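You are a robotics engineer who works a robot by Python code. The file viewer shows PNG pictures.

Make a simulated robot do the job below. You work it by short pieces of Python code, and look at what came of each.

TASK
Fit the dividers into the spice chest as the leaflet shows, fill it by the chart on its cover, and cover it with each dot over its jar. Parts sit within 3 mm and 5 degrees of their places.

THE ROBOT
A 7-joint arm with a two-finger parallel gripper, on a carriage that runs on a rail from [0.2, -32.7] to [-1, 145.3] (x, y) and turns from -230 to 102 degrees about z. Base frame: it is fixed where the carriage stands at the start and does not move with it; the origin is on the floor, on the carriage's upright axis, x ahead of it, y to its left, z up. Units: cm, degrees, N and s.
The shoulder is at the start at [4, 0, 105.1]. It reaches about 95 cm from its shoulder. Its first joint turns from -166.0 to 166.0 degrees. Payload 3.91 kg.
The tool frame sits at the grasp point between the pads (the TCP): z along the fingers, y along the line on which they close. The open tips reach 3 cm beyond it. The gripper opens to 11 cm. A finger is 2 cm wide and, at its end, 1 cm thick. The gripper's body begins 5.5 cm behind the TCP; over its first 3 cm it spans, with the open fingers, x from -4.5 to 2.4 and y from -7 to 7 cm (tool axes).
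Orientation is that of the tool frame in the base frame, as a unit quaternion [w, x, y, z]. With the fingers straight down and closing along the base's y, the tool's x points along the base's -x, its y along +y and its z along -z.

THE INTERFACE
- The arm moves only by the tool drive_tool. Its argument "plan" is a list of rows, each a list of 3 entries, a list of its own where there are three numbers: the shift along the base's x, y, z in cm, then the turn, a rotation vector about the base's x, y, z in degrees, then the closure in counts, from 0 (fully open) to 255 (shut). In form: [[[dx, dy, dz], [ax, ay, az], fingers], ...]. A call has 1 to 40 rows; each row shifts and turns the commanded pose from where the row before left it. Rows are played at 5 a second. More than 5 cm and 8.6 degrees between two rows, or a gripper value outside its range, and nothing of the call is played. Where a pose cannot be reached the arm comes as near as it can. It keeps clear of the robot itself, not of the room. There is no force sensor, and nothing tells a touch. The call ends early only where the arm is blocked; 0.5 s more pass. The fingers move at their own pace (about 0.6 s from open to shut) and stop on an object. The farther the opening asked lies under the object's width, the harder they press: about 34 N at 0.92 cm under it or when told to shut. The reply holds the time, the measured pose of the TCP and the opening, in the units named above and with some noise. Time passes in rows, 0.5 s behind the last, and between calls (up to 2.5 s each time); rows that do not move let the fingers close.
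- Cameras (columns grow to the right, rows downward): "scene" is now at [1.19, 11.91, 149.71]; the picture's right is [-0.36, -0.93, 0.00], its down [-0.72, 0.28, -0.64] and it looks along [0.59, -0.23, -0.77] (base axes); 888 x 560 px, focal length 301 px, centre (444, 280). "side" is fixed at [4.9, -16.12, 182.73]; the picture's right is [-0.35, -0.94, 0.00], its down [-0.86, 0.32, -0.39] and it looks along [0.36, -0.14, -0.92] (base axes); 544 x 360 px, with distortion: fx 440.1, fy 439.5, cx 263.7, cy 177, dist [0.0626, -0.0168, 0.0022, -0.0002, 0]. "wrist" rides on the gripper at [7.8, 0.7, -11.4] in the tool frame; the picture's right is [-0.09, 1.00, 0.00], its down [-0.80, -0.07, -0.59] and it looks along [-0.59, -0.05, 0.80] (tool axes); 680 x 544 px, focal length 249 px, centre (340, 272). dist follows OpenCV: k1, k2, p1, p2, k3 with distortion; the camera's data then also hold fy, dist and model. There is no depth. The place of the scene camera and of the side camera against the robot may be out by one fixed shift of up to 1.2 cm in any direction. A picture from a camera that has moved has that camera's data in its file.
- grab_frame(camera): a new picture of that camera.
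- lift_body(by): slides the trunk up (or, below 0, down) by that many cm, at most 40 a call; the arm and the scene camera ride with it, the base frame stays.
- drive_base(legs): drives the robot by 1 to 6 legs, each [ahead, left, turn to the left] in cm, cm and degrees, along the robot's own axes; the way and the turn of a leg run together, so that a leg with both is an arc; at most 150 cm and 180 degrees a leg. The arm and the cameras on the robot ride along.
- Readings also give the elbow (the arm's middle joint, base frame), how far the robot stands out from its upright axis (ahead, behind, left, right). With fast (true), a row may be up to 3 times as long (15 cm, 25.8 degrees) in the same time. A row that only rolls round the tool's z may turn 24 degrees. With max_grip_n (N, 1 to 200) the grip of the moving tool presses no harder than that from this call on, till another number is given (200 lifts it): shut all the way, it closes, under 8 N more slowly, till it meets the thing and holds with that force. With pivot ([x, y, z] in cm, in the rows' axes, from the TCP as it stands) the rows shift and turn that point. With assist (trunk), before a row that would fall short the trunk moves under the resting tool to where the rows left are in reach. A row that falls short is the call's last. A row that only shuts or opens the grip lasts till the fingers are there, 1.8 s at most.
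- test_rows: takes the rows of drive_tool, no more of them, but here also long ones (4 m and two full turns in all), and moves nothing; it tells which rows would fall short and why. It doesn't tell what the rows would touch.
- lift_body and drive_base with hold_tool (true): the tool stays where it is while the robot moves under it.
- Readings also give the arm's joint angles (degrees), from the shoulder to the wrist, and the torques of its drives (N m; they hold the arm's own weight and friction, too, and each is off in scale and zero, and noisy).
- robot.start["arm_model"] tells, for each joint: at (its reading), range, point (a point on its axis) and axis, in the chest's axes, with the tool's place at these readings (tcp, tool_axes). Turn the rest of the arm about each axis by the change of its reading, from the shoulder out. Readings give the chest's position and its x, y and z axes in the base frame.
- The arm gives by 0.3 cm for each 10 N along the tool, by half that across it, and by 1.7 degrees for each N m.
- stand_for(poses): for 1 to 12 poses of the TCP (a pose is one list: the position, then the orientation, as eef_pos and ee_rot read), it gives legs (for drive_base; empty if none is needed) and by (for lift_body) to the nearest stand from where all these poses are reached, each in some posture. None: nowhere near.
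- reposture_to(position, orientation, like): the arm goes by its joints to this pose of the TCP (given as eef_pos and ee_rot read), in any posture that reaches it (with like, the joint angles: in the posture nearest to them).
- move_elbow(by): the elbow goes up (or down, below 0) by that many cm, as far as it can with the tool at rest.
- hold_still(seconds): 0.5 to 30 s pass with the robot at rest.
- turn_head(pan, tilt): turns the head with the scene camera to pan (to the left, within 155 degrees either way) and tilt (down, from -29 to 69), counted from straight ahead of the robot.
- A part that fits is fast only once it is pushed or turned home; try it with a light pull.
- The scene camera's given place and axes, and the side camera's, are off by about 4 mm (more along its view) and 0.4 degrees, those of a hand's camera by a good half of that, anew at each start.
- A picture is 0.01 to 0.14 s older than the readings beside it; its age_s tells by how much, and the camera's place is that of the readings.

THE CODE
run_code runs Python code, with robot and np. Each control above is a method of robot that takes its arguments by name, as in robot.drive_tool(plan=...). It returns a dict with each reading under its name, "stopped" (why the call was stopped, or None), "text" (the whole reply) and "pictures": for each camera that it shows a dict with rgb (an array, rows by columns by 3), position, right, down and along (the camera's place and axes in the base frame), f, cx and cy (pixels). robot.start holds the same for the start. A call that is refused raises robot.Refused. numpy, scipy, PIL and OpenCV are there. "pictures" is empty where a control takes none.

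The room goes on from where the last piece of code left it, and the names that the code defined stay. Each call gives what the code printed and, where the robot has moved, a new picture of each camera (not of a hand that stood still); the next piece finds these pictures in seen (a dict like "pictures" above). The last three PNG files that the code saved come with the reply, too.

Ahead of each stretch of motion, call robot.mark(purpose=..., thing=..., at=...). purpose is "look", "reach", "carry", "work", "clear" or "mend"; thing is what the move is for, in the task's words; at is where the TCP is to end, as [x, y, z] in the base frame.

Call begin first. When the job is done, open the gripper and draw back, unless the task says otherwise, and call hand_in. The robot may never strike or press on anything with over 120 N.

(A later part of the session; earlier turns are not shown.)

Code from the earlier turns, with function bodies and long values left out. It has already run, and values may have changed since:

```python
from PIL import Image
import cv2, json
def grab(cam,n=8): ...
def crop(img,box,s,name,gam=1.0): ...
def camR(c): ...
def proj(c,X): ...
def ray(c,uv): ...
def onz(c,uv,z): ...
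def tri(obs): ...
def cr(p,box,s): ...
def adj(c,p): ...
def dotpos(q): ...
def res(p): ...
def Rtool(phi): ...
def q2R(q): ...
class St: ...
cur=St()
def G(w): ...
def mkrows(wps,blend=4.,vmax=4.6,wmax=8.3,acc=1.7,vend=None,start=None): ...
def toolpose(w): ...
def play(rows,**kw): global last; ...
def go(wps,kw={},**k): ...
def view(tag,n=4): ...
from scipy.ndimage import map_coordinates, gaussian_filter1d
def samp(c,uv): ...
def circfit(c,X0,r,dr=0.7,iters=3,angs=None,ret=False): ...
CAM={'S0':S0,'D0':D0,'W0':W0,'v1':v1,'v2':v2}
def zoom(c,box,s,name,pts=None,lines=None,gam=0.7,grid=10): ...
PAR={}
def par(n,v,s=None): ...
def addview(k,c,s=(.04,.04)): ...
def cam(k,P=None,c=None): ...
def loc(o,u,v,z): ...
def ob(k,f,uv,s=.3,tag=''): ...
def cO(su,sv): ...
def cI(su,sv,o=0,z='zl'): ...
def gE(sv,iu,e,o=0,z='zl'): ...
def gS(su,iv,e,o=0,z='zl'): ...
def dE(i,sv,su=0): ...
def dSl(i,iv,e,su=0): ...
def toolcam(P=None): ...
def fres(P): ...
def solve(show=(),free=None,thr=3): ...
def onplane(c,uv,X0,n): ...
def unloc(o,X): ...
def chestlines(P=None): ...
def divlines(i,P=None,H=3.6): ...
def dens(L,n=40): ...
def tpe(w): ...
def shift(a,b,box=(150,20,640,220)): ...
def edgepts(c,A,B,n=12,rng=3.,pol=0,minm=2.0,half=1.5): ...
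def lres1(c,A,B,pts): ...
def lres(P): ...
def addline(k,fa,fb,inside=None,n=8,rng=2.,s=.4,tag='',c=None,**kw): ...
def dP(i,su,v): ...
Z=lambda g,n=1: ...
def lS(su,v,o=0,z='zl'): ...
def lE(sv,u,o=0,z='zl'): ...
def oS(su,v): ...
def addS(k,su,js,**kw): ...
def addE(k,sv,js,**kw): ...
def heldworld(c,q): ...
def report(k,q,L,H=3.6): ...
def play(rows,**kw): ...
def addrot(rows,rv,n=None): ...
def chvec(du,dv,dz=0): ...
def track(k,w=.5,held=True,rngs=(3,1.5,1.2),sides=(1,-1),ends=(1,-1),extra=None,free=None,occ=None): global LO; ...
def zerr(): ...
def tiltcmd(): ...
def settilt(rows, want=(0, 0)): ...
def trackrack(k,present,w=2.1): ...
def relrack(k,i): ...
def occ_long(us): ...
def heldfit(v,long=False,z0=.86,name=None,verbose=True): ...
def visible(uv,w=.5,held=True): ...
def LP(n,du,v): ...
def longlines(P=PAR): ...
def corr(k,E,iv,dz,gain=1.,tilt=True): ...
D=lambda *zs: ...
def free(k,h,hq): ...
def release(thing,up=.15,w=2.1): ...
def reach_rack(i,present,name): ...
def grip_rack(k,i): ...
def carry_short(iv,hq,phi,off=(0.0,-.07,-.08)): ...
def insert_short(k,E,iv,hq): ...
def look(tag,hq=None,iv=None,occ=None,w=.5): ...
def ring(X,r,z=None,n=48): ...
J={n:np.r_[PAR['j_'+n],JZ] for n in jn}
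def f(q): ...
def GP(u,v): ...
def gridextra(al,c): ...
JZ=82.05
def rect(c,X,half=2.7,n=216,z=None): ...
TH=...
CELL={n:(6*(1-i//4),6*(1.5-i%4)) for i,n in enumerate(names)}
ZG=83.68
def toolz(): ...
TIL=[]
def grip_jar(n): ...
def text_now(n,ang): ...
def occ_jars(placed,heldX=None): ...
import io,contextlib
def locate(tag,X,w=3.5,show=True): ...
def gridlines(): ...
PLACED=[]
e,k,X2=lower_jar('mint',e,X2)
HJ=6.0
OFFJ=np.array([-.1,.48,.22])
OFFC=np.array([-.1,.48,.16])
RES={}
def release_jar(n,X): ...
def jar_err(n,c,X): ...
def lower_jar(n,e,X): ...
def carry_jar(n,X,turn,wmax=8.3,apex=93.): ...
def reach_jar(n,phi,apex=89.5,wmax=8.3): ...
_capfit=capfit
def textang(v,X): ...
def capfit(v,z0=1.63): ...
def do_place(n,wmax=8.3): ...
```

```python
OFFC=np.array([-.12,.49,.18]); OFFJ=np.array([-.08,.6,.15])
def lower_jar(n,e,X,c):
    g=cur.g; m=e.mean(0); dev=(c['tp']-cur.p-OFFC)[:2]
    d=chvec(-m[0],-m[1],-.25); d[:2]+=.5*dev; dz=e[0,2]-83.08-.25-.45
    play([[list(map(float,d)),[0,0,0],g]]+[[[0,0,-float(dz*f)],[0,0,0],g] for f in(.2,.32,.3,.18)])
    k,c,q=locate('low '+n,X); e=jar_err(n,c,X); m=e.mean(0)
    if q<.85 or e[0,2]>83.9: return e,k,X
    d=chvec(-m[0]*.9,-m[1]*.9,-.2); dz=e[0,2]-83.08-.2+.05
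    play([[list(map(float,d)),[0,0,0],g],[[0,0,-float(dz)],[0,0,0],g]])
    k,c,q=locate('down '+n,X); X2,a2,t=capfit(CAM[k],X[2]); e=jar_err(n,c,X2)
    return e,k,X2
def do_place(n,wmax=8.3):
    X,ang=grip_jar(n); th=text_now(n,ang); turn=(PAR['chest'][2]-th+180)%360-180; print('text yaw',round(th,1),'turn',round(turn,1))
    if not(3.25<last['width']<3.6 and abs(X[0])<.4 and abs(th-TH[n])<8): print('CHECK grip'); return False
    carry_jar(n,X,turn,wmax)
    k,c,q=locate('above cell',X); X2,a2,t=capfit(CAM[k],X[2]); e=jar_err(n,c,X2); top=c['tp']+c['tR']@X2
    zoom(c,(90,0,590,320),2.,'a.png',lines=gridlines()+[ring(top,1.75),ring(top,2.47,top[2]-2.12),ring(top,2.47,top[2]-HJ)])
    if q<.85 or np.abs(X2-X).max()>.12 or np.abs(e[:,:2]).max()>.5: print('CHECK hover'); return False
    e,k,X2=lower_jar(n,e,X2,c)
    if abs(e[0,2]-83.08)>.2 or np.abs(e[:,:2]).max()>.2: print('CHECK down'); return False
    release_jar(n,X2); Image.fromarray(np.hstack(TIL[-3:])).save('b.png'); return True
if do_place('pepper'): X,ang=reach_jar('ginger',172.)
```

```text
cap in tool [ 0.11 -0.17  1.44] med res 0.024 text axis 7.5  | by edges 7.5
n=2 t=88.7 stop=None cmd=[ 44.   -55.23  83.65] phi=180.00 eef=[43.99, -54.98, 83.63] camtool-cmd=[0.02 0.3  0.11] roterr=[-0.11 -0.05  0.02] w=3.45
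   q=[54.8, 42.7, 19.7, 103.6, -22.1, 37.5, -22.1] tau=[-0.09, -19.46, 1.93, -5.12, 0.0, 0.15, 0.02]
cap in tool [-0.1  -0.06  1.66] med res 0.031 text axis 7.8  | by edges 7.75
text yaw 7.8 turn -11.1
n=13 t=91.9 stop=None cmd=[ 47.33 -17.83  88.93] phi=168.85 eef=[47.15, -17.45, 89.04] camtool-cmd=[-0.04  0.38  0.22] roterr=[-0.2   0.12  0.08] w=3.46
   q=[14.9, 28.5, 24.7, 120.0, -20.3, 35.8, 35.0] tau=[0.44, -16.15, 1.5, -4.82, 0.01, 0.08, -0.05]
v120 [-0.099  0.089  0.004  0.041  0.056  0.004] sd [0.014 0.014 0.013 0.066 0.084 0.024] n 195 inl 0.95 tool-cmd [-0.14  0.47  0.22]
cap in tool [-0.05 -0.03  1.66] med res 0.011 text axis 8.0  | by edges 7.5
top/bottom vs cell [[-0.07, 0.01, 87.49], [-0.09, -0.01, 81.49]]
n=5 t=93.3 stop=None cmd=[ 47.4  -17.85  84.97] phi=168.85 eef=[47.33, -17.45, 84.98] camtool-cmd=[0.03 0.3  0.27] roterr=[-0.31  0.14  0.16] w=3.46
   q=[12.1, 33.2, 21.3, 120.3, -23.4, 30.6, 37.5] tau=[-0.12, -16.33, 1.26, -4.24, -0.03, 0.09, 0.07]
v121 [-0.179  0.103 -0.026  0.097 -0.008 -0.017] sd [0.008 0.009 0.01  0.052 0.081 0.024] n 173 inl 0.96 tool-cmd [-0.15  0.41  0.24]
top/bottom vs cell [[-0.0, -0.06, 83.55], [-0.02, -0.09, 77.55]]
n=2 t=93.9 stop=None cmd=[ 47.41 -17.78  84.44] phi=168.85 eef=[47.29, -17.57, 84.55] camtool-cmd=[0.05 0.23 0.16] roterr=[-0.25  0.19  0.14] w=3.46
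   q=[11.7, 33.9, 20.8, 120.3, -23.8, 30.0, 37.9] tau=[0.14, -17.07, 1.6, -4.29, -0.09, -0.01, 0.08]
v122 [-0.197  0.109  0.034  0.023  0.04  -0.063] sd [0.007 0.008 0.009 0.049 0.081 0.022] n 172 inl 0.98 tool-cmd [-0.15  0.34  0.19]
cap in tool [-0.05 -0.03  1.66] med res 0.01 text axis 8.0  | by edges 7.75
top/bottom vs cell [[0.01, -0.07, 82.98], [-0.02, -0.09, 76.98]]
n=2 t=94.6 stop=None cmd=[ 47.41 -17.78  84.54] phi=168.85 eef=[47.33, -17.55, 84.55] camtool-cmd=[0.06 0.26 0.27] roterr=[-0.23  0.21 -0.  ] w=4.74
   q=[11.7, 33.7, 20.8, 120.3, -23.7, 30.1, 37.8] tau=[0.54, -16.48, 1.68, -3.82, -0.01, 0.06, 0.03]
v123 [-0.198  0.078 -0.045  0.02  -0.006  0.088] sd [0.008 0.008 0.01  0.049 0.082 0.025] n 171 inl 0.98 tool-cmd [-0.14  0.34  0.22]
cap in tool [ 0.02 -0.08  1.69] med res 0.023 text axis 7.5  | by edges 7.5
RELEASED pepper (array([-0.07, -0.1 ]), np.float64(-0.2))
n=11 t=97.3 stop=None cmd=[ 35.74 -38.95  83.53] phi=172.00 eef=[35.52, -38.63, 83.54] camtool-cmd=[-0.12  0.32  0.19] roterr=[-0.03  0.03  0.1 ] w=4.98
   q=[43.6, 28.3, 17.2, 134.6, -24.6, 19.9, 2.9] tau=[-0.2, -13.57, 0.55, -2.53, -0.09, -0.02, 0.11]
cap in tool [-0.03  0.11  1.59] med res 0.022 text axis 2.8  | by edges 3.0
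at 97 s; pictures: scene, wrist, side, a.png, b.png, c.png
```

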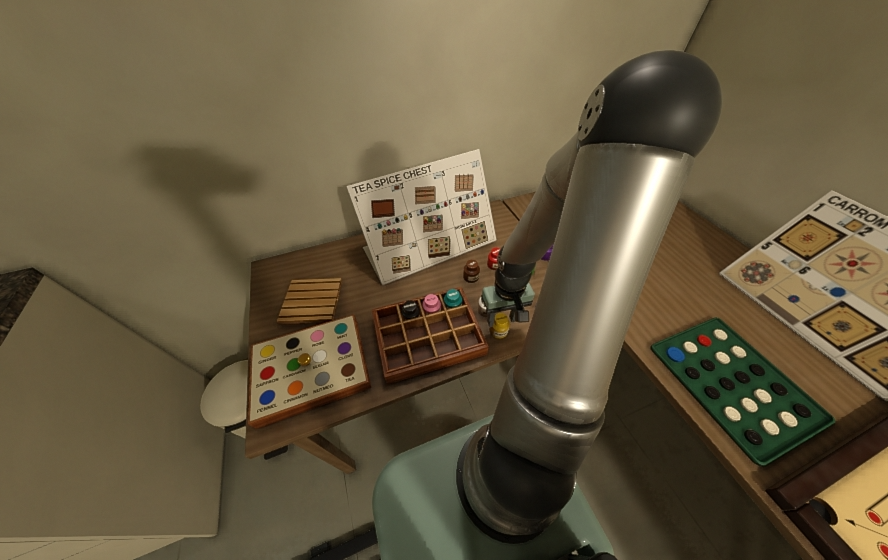

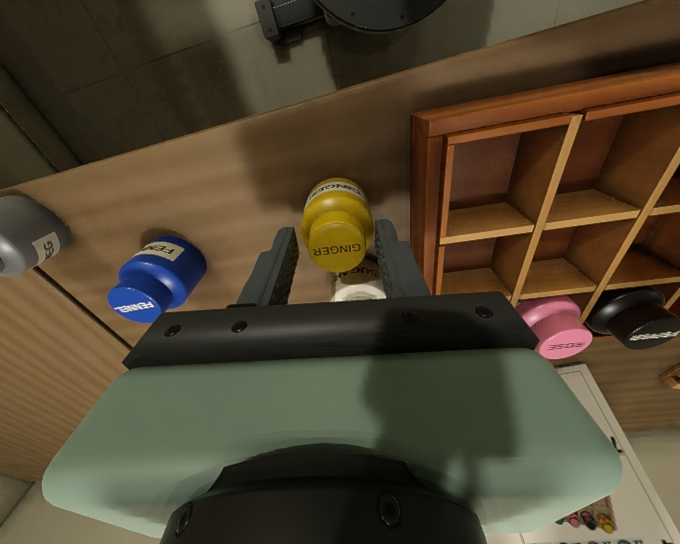

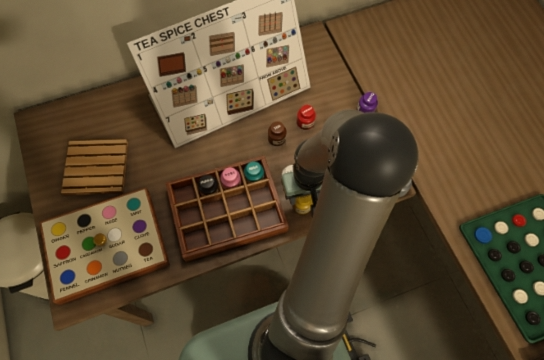

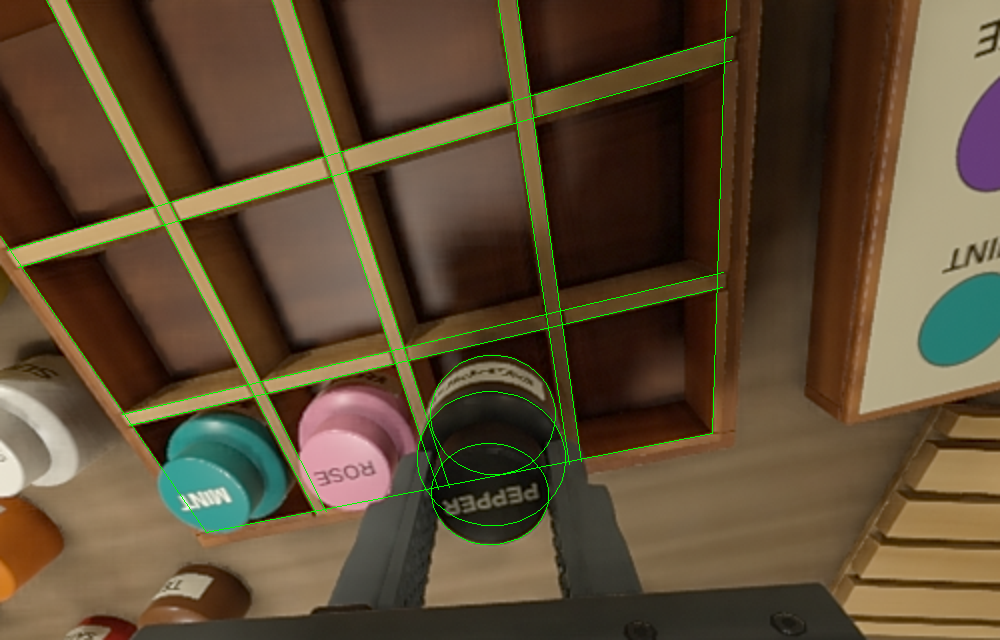

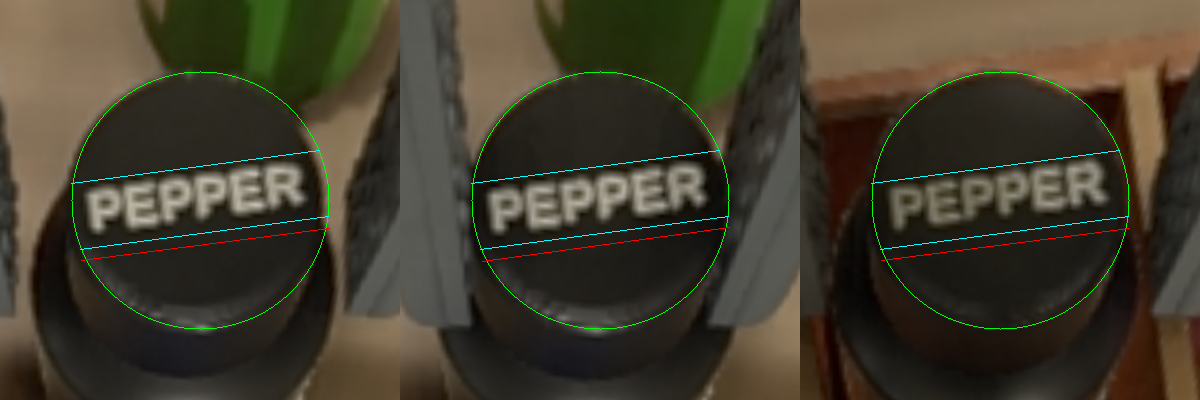

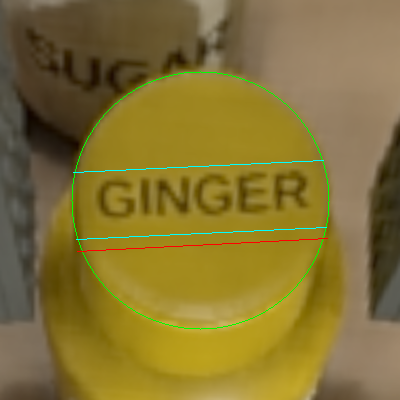

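```python
_play2=play
def play(rows,**kw):
    if len(rows)>7:
        t=robot.test_rows(plan=rows)['text']
        if 'every row is in reach' not in t: raise RuntimeError(t)
    r=_play2(rows,**kw)
    if r['stopped']: raise RuntimeError('stopped: '+str(r['stopped']))
    return r
OFFC=np.array([-.13,.42,.2])
if do_place('ginger'): X,ang=reach_jar('clove',105.)
```

```text
cap in tool [-0.03  0.11  1.59] med res 0.022 text axis 2.8  | by edges 3.0
n=2 t=98.0 stop=None cmd=[ 35.79 -38.84  83.57] phi=172.00 eef=[35.54, -38.53, 83.82] camtool-cmd=[-0.11  0.3   0.19] roterr=[0.03 0.08 0.12] w=3.46
   q=[43.5, 28.3, 17.3, 134.5, -24.5, 20.1, 3.0] tau=[0.26, -14.23, 1.2, -3.1, -0.02, 0.02, 0.03]
cap in tool [-0.12  0.02  1.67] med res 0.014 text axis 3.0  | by edges 3.0
text yaw -5.0 turn 1.6
n=12 t=100.9 stop=None cmd=[ 47.66 -11.85  88.92] phi=173.60 eef=[47.64, -11.57, 89.19] camtool-cmd=[0.06 0.38 0.3 ] roterr=[-0.09  0.    0.21] w=3.45
   q=[10.0, 30.5, 28.2, 117.3, -23.3, 37.6, 39.8] tau=[1.15, -16.47, 2.2, -4.59, 0.1, 0.06, 0.01]
v124 [-0.103  0.023 -0.033 -0.047  0.106  0.066] sd [0.018 0.013 0.026 0.074 0.103 0.032] n 180 inl 0.97 tool-cmd [-0.04  0.4   0.27]
cap in tool [-0.11 -0.02  1.67] med res 0.016 text axis 2.5  | by edges 3.0
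top/bottom vs cell [[0.07, -0.05, 87.52], [0.06, -0.06, 81.52]]
n=5 t=102.3 stop=None cmd=[ 47.64 -11.8   84.94] phi=173.60 eef=[47.53, -11.5, 85.13] camtool-cmd=[0.1  0.37 0.32] roterr=[-0.18  0.15  0.19] w=3.45
   q=[8.1, 35.2, 25.9, 118.0, -27.9, 32.8, 43.8] tau=[-0.06, -16.74, 1.94, -3.63, -0.07, 0.01, 0.04]
v125 [-0.25  -0.021  0.007  0.056 -0.006  0.055] sd [0.01  0.008 0.02  0.064 0.092 0.029] n 148 inl 0.97 tool-cmd [-0.15  0.35  0.32]
top/bottom vs cell [[-0.06, -0.06, 83.59], [-0.07, -0.07, 77.59]]
n=2 t=103.0 stop=None cmd=[ 47.7  -11.75  84.38] phi=173.60 eef=[47.6, -11.49, 84.65] camtool-cmd=[-0.15  0.21  0.28] roterr=[-0.1   0.04  0.3 ] w=3.45
   q=[7.6, 35.9, 25.4, 117.9, -28.3, 32.1, 44.1] tau=[0.75, -16.54, 1.76, -4.14, -0.1, -0.04, -0.03]
v126 [-0.013  0.144  0.044  0.023  0.071 -0.002] sd [0.01  0.008 0.02  0.064 0.097 0.03 ] n 146 inl 0.96 tool-cmd [-0.16  0.35  0.32]
cap in tool [-0.13 -0.02  1.67] med res 0.031 text axis 2.5  | by edges 3.0
top/bottom vs cell [[0.01, -0.01, 83.03], [0.0, -0.02, 77.03]]
n=2 t=103.5 stop=None cmd=[ 47.7  -11.75  84.48] phi=173.60 eef=[47.61, -11.49, 84.58] camtool-cmd=[-0.09  0.24  0.27] roterr=[-0.05  0.05  0.25] w=4.74
   q=[7.7, 35.8, 25.5, 117.9, -28.2, 32.3, 44.0] tau=[0.44, -17.39, 2.29, -3.76, 0.05, 0.09, 0.03]
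v127 [-0.074  0.059  0.02  -0.088  0.025  0.026] sd [0.009 0.008 0.02  0.066 0.098 0.029] n 145 inl 0.97 tool-cmd [-0.17  0.3   0.29]
cap in tool [-0.08 -0.01  1.69] med res 0.025 text axis 2.5  | by edges 3.0
RELEASED ginger (array([-0.04, -0.05]), np.float64(-0.2))
n=17 t=107.4 stop=None cmd=[ 55.63 -66.25  83.53] phi=105.00 eef=[55.48, -65.86, 83.58] camtool-cmd=[-0.08  0.2   0.04] roterr=[0.06 0.27 0.05] w=4.97
   q=[45.5, 62.0, 10.0, 60.2, -10.5, 58.9, 39.7] tau=[0.07, -25.32, 1.07, -6.6, 0.04, 0.04, -0.02]
cap in tool [-0.11 -0.02  1.56] med res 0.011 text axis 6.2  | by edges -68.5
at 107 s; pictures: scene, wrist, side, a.png, b.png, c.png
```

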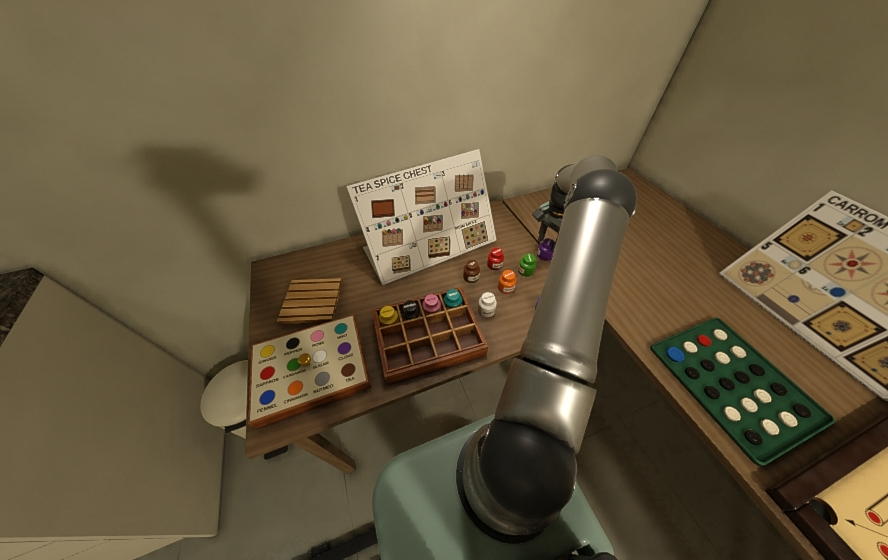

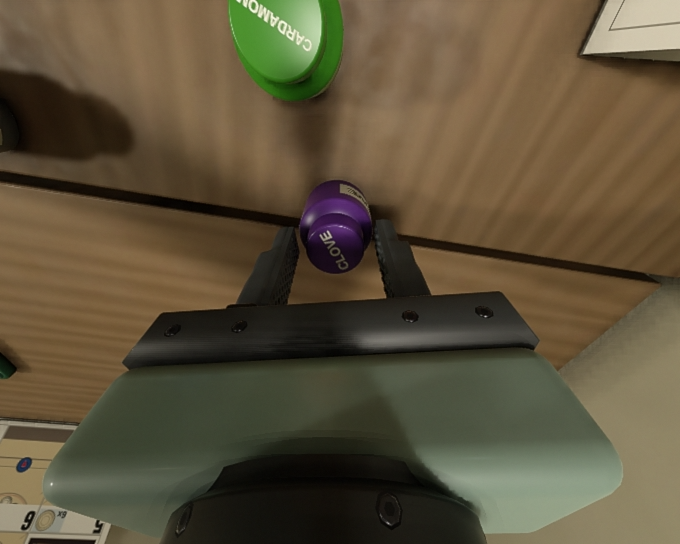

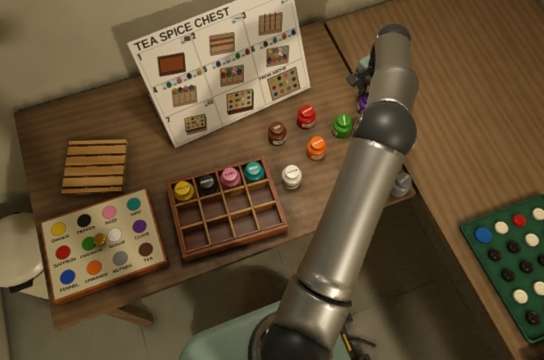

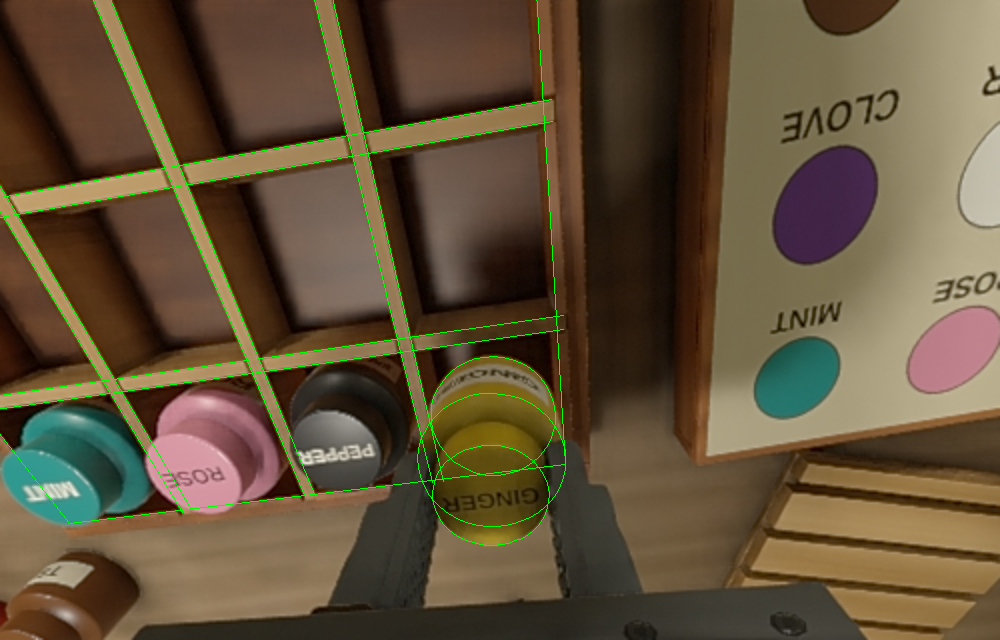

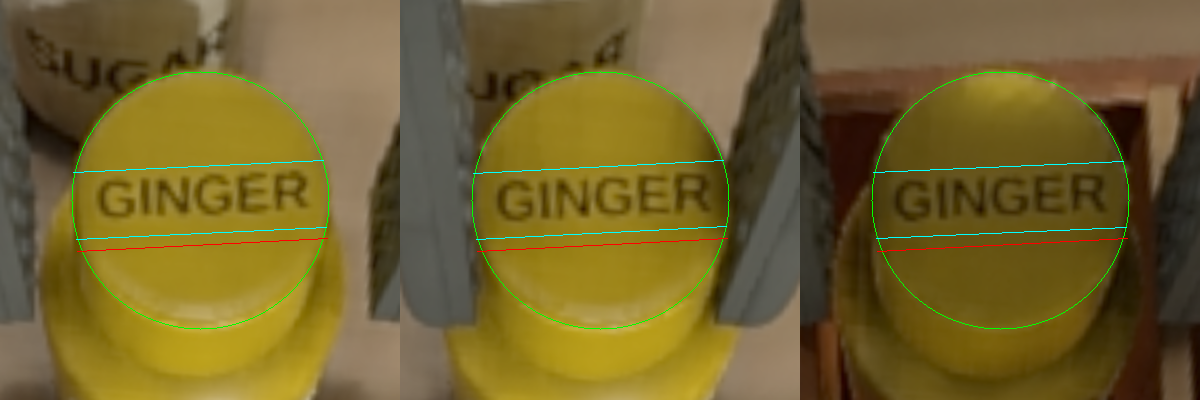

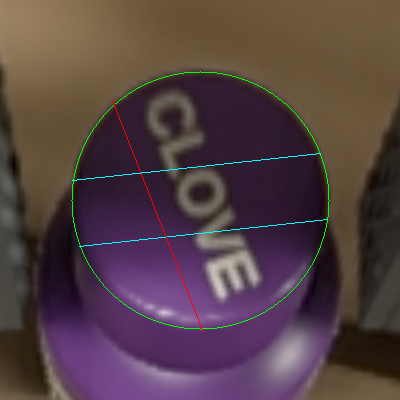

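```python
if do_place('clove'): X,ang=reach_jar('sugar',205.)
```

```text
cap in tool [-0.11 -0.02  1.56] med res 0.011 text axis 6.2  | by edges -68.5
n=2 t=108.0 stop=None cmd=[ 55.63 -66.36  83.6 ] phi=105.00 eef=[55.66, -66.16, 83.72] camtool-cmd=[0.03 0.26 0.12] roterr=[-0.03  0.35  0.03] w=3.44
   q=[45.5, 62.1, 10.0, 59.7, -10.5, 59.2, 39.6] tau=[0.26, -26.53, 0.82, -6.53, -0.06, 0.01, 0.02]
cap in tool [-0.13 -0.01  1.66] med res 0.011 text axis 4.0  | by edges -68.5
text yaw 216.5 turn 140.1
n=20 t=112.4 stop=None cmd=[ 40.66 -29.58  88.91] phi=245.10 eef=[40.55, -29.49, 89.02] camtool-cmd=[-0.1   0.24  0.25] roterr=[-0.05  0.03 -0.04] w=3.44
   q=[50.2, 26.8, 44.0, 131.4, -34.5, 33.7, -44.8] tau=[0.75, -12.78, 3.09, -3.63, 0.06, 0.01, -0.04]
v128 [-0.003  0.043 -0.119 -0.086 -0.105  0.095] sd [0.029 0.018 0.025 0.132 0.161 0.056] n 84 inl 0.9 tool-cmd [-0.1   0.28  0.13]
cap in tool [-0.13 -0.02  1.66] med res 0.014 text axis -68.2  | by edges -68.25
top/bottom vs cell [[0.05, -0.14, 87.38], [0.06, -0.15, 81.38]]
n=5 t=113.9 stop=None cmd=[ 40.63 -29.5   85.06] phi=245.10 eef=[40.62, -29.37, 85.15] camtool-cmd=[-0.12  0.13  0.21] roterr=[-0.12 -0.02  0.02] w=3.44
   q=[44.2, 31.4, 37.0, 131.8, -41.2, 28.6, -38.9] tau=[-0.28, -13.29, 2.36, -3.64, -0.15, -0.03, 0.03]
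v129 [ 0.082  0.08  -0.024 -0.089 -0.063 -0.005] sd [0.017 0.011 0.017 0.126 0.128 0.055] n 65 inl 0.88 tool-cmd [-0.04  0.21  0.18]
top/bottom vs cell [[0.08, -0.13, 83.59], [0.09, -0.16, 77.59]]
n=2 t=114.8 stop=None cmd=[ 40.56 -29.36  84.5 ] phi=245.10 eef=[40.41, -29.22, 84.62] camtool-cmd=[-0.01  0.17  0.2 ] roterr=[-0.05  0.03  0.04] w=3.44
   q=[44.1, 32.3, 37.2, 131.9, -43.2, 28.3, -36.9] tau=[-0.26, -14.27, 2.19, -3.04, -0.08, -0.04, 0.05]
v130 [-0.01   0.022  0.004 -0.129 -0.075 -0.033] sd [0.015 0.01  0.017 0.135 0.131 0.054] n 63 inl 0.87 tool-cmd [-0.02  0.19  0.2 ]
cap in tool [-0.17 -0.11  1.66] med res 0.072 text axis -68.2  | by edges -68.25
top/bottom vs cell [[0.12, -0.01, 83.05], [0.13, -0.03, 77.05]]
n=2 t=115.3 stop=None cmd=[ 40.56 -29.36  84.6 ] phi=245.10 eef=[40.53, -29.25, 84.8] camtool-cmd=[-0.08  0.08  0.18] roterr=[-0.12  0.06 -0.04] w=4.74
   q=[44.2, 32.2, 37.3, 131.9, -43.1, 28.4, -37.1] tau=[0.34, -13.48, 2.65, -2.8, -0.01, 0.11, -0.04]
v131 [ 0.071  0.135  0.029 -0.112 -0.15   0.058] sd [0.02  0.01  0.018 0.145 0.167 0.06 ] n 58 inl 0.93 tool-cmd [-0.01  0.22  0.21]
cap in tool [-0.14 -0.09  1.73] med res 0.06 text axis -68.2  | by edges -68.25
RELEASED clove (array([ 0.1 , -0.02]), np.float64(0.2))
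n=10 t=118.0 stop=None cmd=[ 42.95 -38.79  83.53] phi=205.00 eef=[42.93, -38.57, 83.64] camtool-cmd=[-0.    0.14  0.32] roterr=[ 0.22 -0.05  0.14] w=5.04
   q=[47.1, 35.7, 27.8, 122.5, -33.2, 29.3, -19.3] tau=[0.26, -16.12, 2.12, -3.42, -0.11, -0.02, -0.02]
cap in tool [0.01 0.24 1.67] med res 0.01 text axis -28.5  | by edges -28.5
at 118 s; pictures: scene, wrist, side, a.png, b.png, c.png
```

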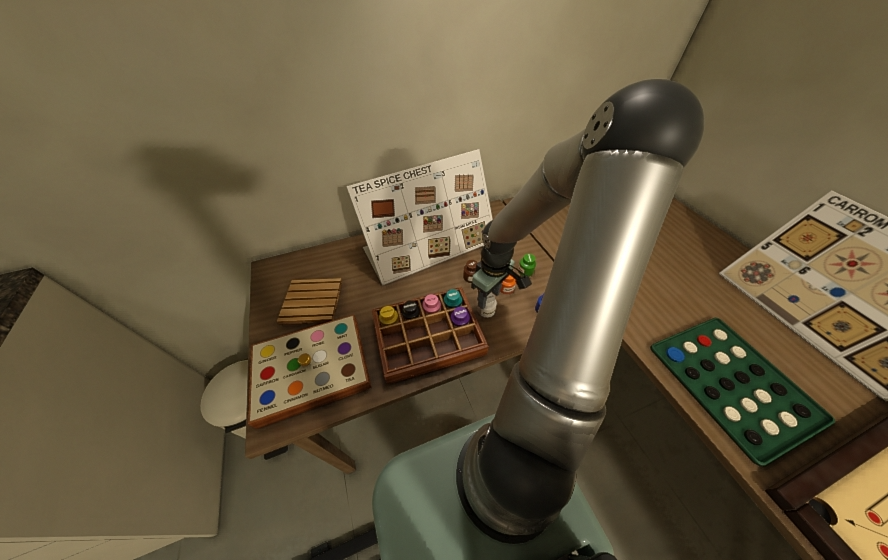

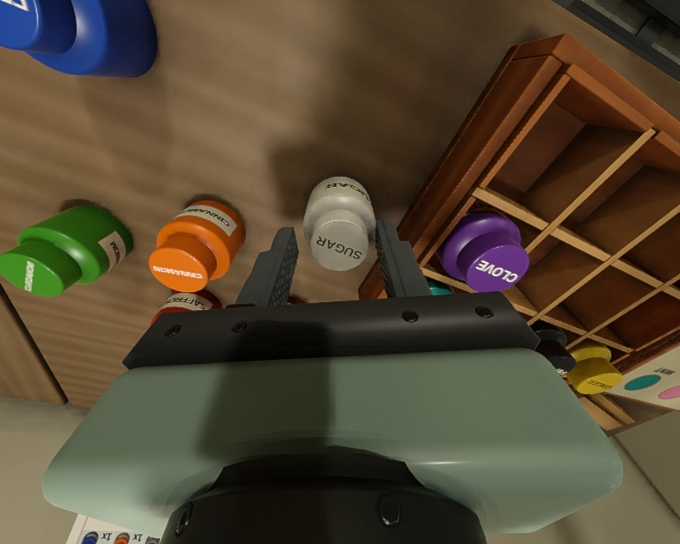

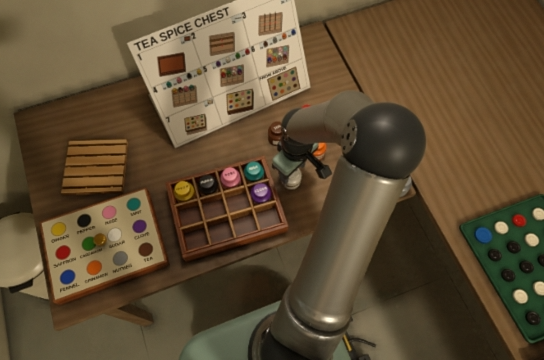

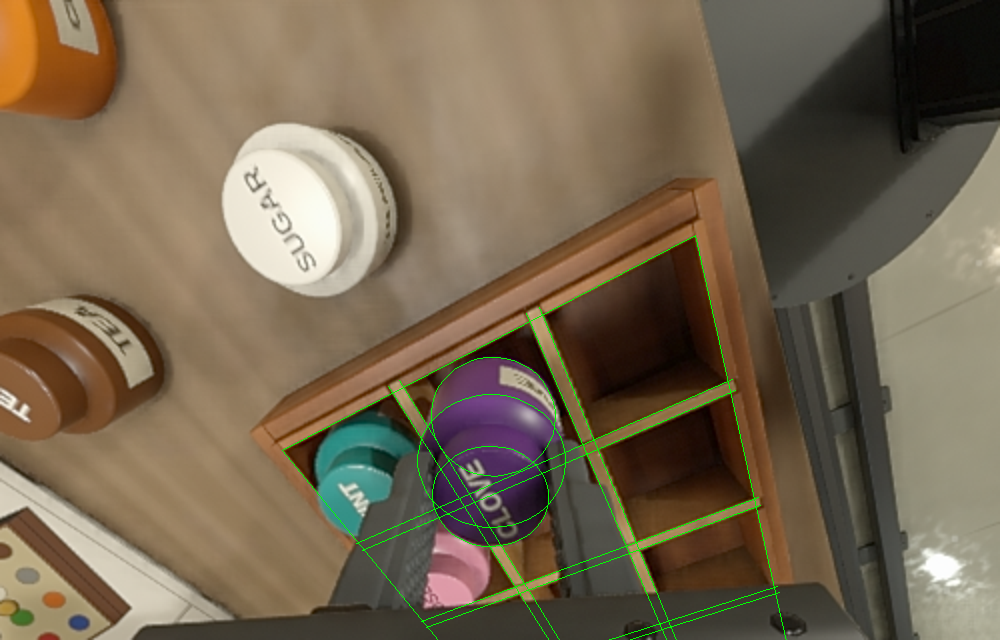

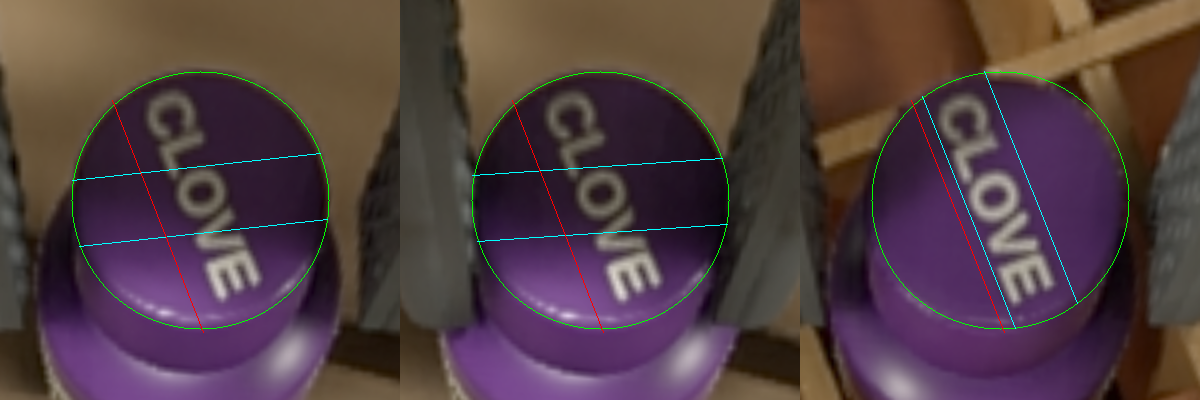

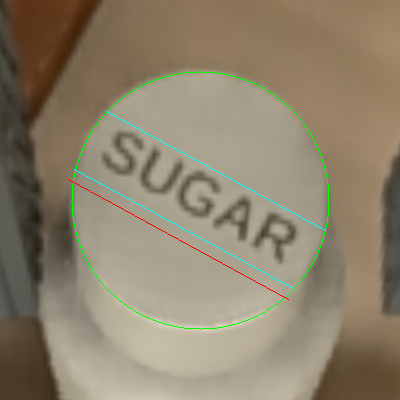

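```python
OFFC=np.array([-.06,.27,.2]); OFFJ=np.array([-.08,.45,.15])
if do_place('sugar'): X,ang=reach_jar('cardamom',122.)
```

```text
cap in tool [0.01 0.24 1.67] med res 0.01 text axis -28.5  | by edges -28.5
n=2 t=118.6 stop=None cmd=[ 42.84 -38.57  83.49] phi=205.00 eef=[42.84, -38.41, 83.57] camtool-cmd=[0.1  0.16 0.2 ] roterr=[ 0.18 -0.08  0.1 ] w=3.42
   q=[46.7, 35.5, 27.6, 123.0, -33.4, 28.9, -18.8] tau=[0.08, -15.34, 2.48, -2.73, 0.07, 0.09, 0.07]
cap in tool [ 0.02 -0.01  1.61] med res 0.012 text axis -28.5  | by edges -29.0
text yaw -3.8 turn 0.4
n=9 t=120.8 stop=None cmd=[ 41.03 -23.31  88.86] phi=205.35 eef=[41.04, -23.0, 88.92] camtool-cmd=[0.15 0.14 0.21] roterr=[ 0.01 -0.03 -0.15] w=3.42
   q=[34.3, 24.4, 36.6, 131.8, -28.2, 31.4, -0.8] tau=[-0.21, -12.7, 2.09, -3.52, -0.12, -0.02, 0.1]
v132 [-0.122  0.074 -0.123  0.283 -0.01  -0.01 ] sd [0.015 0.016 0.013 0.078 0.098 0.027] n 175 inl 0.93 tool-cmd [0.03 0.22 0.09]
cap in tool [0.02 0.02 1.61] med res 0.017 text axis -28.5  | by edges -29.0
top/bottom vs cell [[0.08, -0.01, 87.34], [0.09, 0.02, 81.34]]
n=5 t=122.2 stop=None cmd=[ 40.99 -23.33  85.05] phi=205.35 eef=[40.87, -23.18, 85.18] camtool-cmd=[-0.03  0.08  0.25] roterr=[-0.03  0.13 -0.22] w=3.42
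   q=[28.8, 29.1, 30.3, 132.5, -34.2, 25.9, 4.5] tau=[-0.17, -13.5, 1.64, -3.49, -0.05, -0.02, 0.05]
v133 [-0.02   0.169 -0.085  0.185 -0.126  0.148] sd [0.01  0.01  0.011 0.06  0.114 0.026] n 147 inl 0.95 tool-cmd [-0.05  0.25  0.17]
top/bottom vs cell [[-0.04, -0.01, 83.61], [-0.04, 0.0, 77.61]]
n=2 t=122.8 stop=None cmd=[ 41.02 -23.33  84.47] phi=205.35 eef=[40.85, -23.11, 84.57] camtool-cmd=[-0.1   0.24  0.35] roterr=[-0.   -0.04 -0.2 ] w=3.42
   q=[28.1, 29.7, 29.4, 132.5, -34.9, 25.2, 5.1] tau=[0.5, -14.32, 2.27, -2.62, -0.03, 0.01, 0.07]
v134 [ 0.028  0.004 -0.095  0.187 -0.009  0.046] sd [0.008 0.01  0.011 0.062 0.098 0.025] n 145 inl 0.95 tool-cmd [-0.07  0.24  0.25]
cap in tool [ 0.01 -0.02  1.61] med res 0.014 text axis -28.5  | by edges -29.0
top/bottom vs cell [[0.0, -0.05, 83.11], [0.0, -0.03, 77.11]]
n=2 t=123.4 stop=None cmd=[ 41.02 -23.33  84.57] phi=205.35 eef=[40.9, -23.17, 84.74] camtool-cmd=[-0.12  0.12  0.3 ] roterr=[ 0.03 -0.07 -0.21] w=4.73
   q=[28.2, 29.7, 29.4, 132.6, -35.0, 25.1, 5.0] tau=[0.11, -13.57, 1.98, -3.29, -0.02, 0.11, 0.03]
v135 [ 0.011  0.019 -0.151  0.171 -0.008  0.073] sd [0.008 0.01  0.01  0.061 0.094 0.024] n 144 inl 0.95 tool-cmd [-0.11  0.14  0.15]
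cap in tool [-0.05  0.02  1.64] med res 0.013 text axis -28.5  | by edges -29.0
RELEASED sugar (array([ 0.  , -0.09]), np.float64(0.0))
n=15 t=126.9 stop=None cmd=[ 51.88 -56.75  83.53] phi=122.00 eef=[51.75, -56.75, 83.65] camtool-cmd=[-0.08 -0.04  0.19] roterr=[-0.17  0.33  0.12] w=4.97
   q=[43.9, 49.5, 11.6, 86.6, -12.8, 45.4, 30.8] tau=[0.6, -22.38, 0.86, -5.52, -0.08, -0.02, -0.02]
cap in tool [0.01 0.01 1.63] med res 0.01 text axis -51.2  | by edges -51.75
at 127 s; pictures: scene, wrist, side, a.png, b.png, c.png
```

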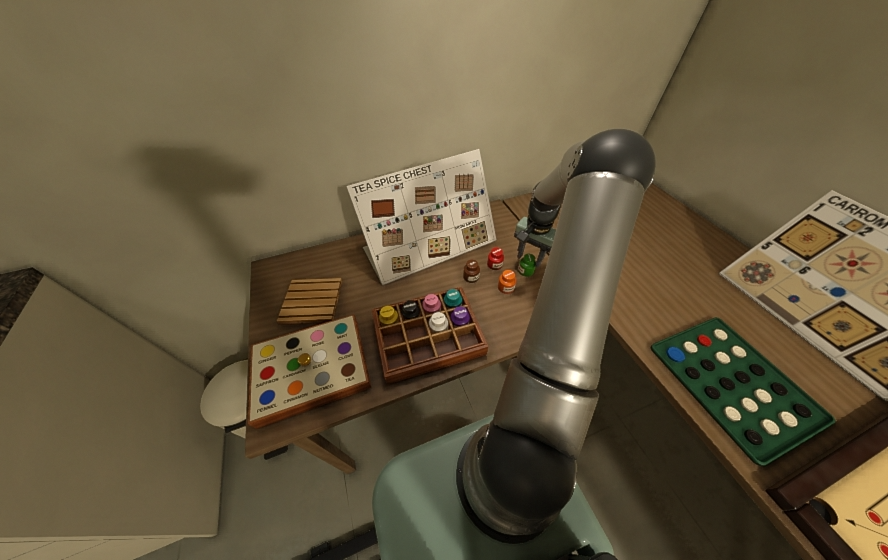

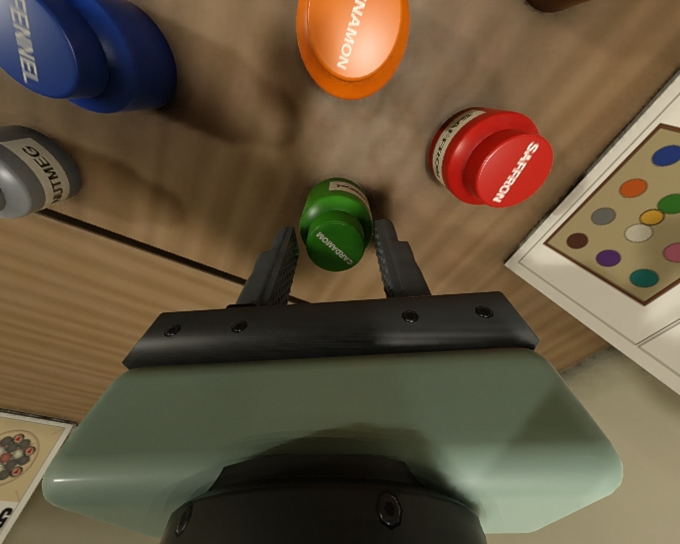

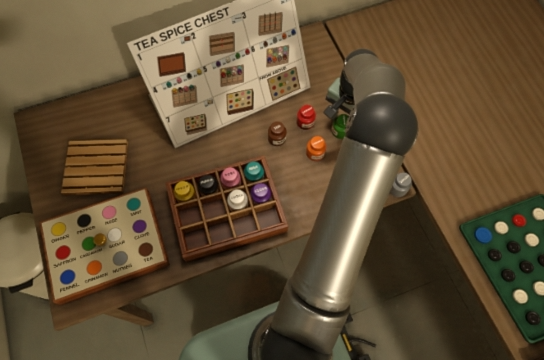

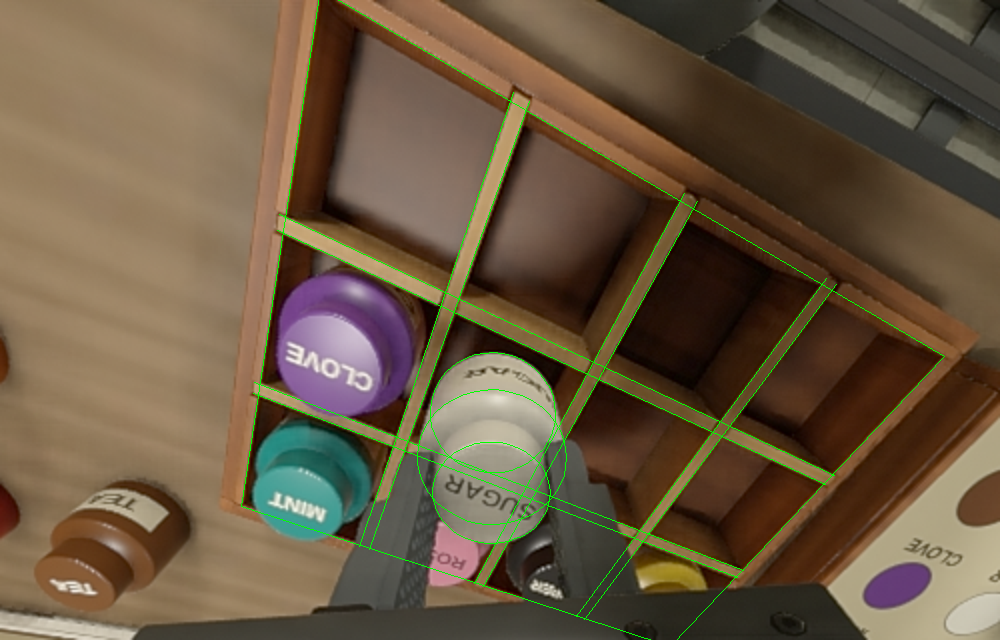

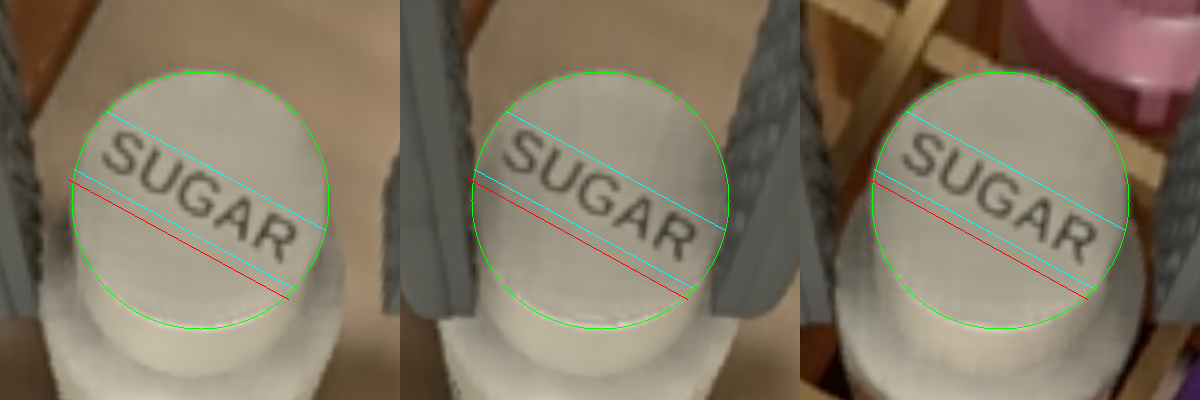

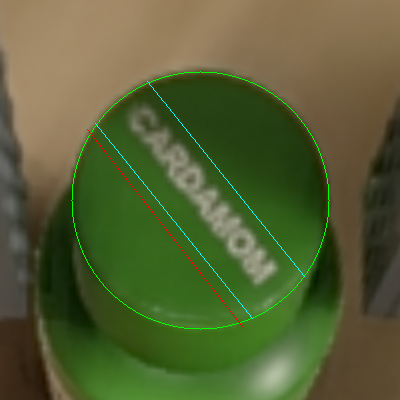

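```python
OFFC=np.array([-.05,.2,.18]); OFFJ=np.array([-.08,.3,.15])
if do_place('cardamom'): X,ang=reach_jar('saffron',200.)
```

```text
cap in tool [0.01 0.01 1.63] med res 0.01 text axis -51.2  | by edges -51.75
n=2 t=127.8 stop=None cmd=[ 51.88 -56.74  83.53] phi=122.00 eef=[51.86, -56.58, 83.69] camtool-cmd=[-0.04  0.07  0.14] roterr=[-0.15  0.3   0.04] w=3.47
   q=[43.8, 49.5, 11.6, 86.6, -12.8, 45.3, 30.9] tau=[0.59, -22.49, 1.46, -5.6, 0.01, 0.04, 0.01]
cap in tool [-0.07 -0.02  1.63] med res 0.01 text axis -51.2  | by edges -51.25
text yaw 250.8 turn 105.9
n=17 t=131.7 stop=None cmd=[ 41.3 -17.3  88.9] phi=227.85 eef=[41.08, -17.16, 89.16] camtool-cmd=[-0.07  0.2   0.23] roterr=[-0.03  0.22  0.11] w=3.47
   q=[29.2, 26.1, 41.6, 131.0, -32.1, 33.3, -10.9] tau=[-0.34, -12.56, 2.25, -4.12, -0.11, 0.01, 0.04]
v136 [-0.097 -0.091  0.004  0.233 -0.146 -0.041] sd [0.023 0.017 0.011 0.087 0.138 0.03 ] n 174 inl 0.94 tool-cmd [-0.17  0.11  0.23]
cap in tool [-0.07 -0.02  1.63] med res 0.013 text axis -51.8  | by edges -51.5
top/bottom vs cell [[-0.11, -0.1, 87.5], [-0.12, -0.08, 81.5]]
n=5 t=133.2 stop=None cmd=[ 41.36 -17.27  84.93] phi=227.85 eef=[41.15, -17.07, 85.13] camtool-cmd=[-0.03  0.15  0.3 ] roterr=[ 0.02  0.22 -0.05] w=3.47
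   q=[23.3, 30.9, 34.8, 131.4, -38.5, 28.0, -5.2] tau=[0.08, -14.14, 2.24, -2.99, -0.12, 0.01, 0.05]
v137 [-0.118 -0.047  0.009  0.109 -0.085  0.006] sd [0.012 0.009 0.01  0.066 0.116 0.028] n 158 inl 0.92 tool-cmd [-0.15  0.1   0.31]
top/bottom vs cell [[-0.04, -0.06, 83.61], [-0.05, -0.05, 77.61]]
n=2 t=133.9 stop=None cmd=[ 41.4  -17.22  84.35] phi=227.85 eef=[41.33, -17.16, 84.64] camtool-cmd=[-0.11  0.17  0.38] roterr=[0.03 0.16 0.05] w=3.47
   q=[22.3, 31.6, 33.8, 131.3, -39.4, 27.3, -4.4] tau=[0.01, -13.19, 1.77, -3.24, -0.13, 0.02, 0.03]
v138 [-0.045 -0.035 -0.026  0.12  -0.186  0.027] sd [0.011 0.008 0.009 0.065 0.116 0.027] n 161 inl 0.92 tool-cmd [-0.16  0.14  0.35]
cap in tool [-0.07 -0.03  1.63] med res 0.038 text axis -51.8  | by edges -51.5
top/bottom vs cell [[0.01, 0.02, 83.07], [0.01, 0.04, 77.07]]
n=2 t=134.6 stop=None cmd=[ 41.4  -17.22  84.45] phi=227.85 eef=[41.34, -17.16, 84.64] camtool-cmd=[-0.1   0.17  0.27] roterr=[0.   0.16 0.05] w=4.73
   q=[22.3, 31.6, 33.8, 131.3, -39.4, 27.3, -4.4] tau=[0.22, -13.71, 2.61, -3.28, 0.0, 0.03, 0.03]
v139 [-0.051 -0.027 -0.024  0.117 -0.185  0.023] sd [0.012 0.008 0.01  0.065 0.128 0.029] n 153 inl 0.92 tool-cmd [-0.15  0.14  0.25]
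cap in tool [-0.06 -0.06  1.62] med res 0.058 text axis -51.5  | by edges -51.5
RELEASED cardamom (array([0.03, 0.  ]), np.float64(-0.2))
n=13 t=137.6 stop=None cmd=[ 57.85 -48.67  83.53] phi=200.00 eef=[57.64, -48.45, 83.84] camtool-cmd=[-0.17  0.15  0.41] roterr=[-0.03 -0.04  0.03] w=4.99
   q=[44.8, 53.4, 28.6, 84.8, -30.3, 49.5, -26.1] tau=[-0.09, -23.05, 3.42, -5.23, -0.08, 0.0, 0.06]
cap in tool [-0.01 -0.27  1.78] med res 0.009 text axis -9.0  | by edges -8.75
at 138 s; pictures: scene, wrist, side, a.png, b.png, c.png
```

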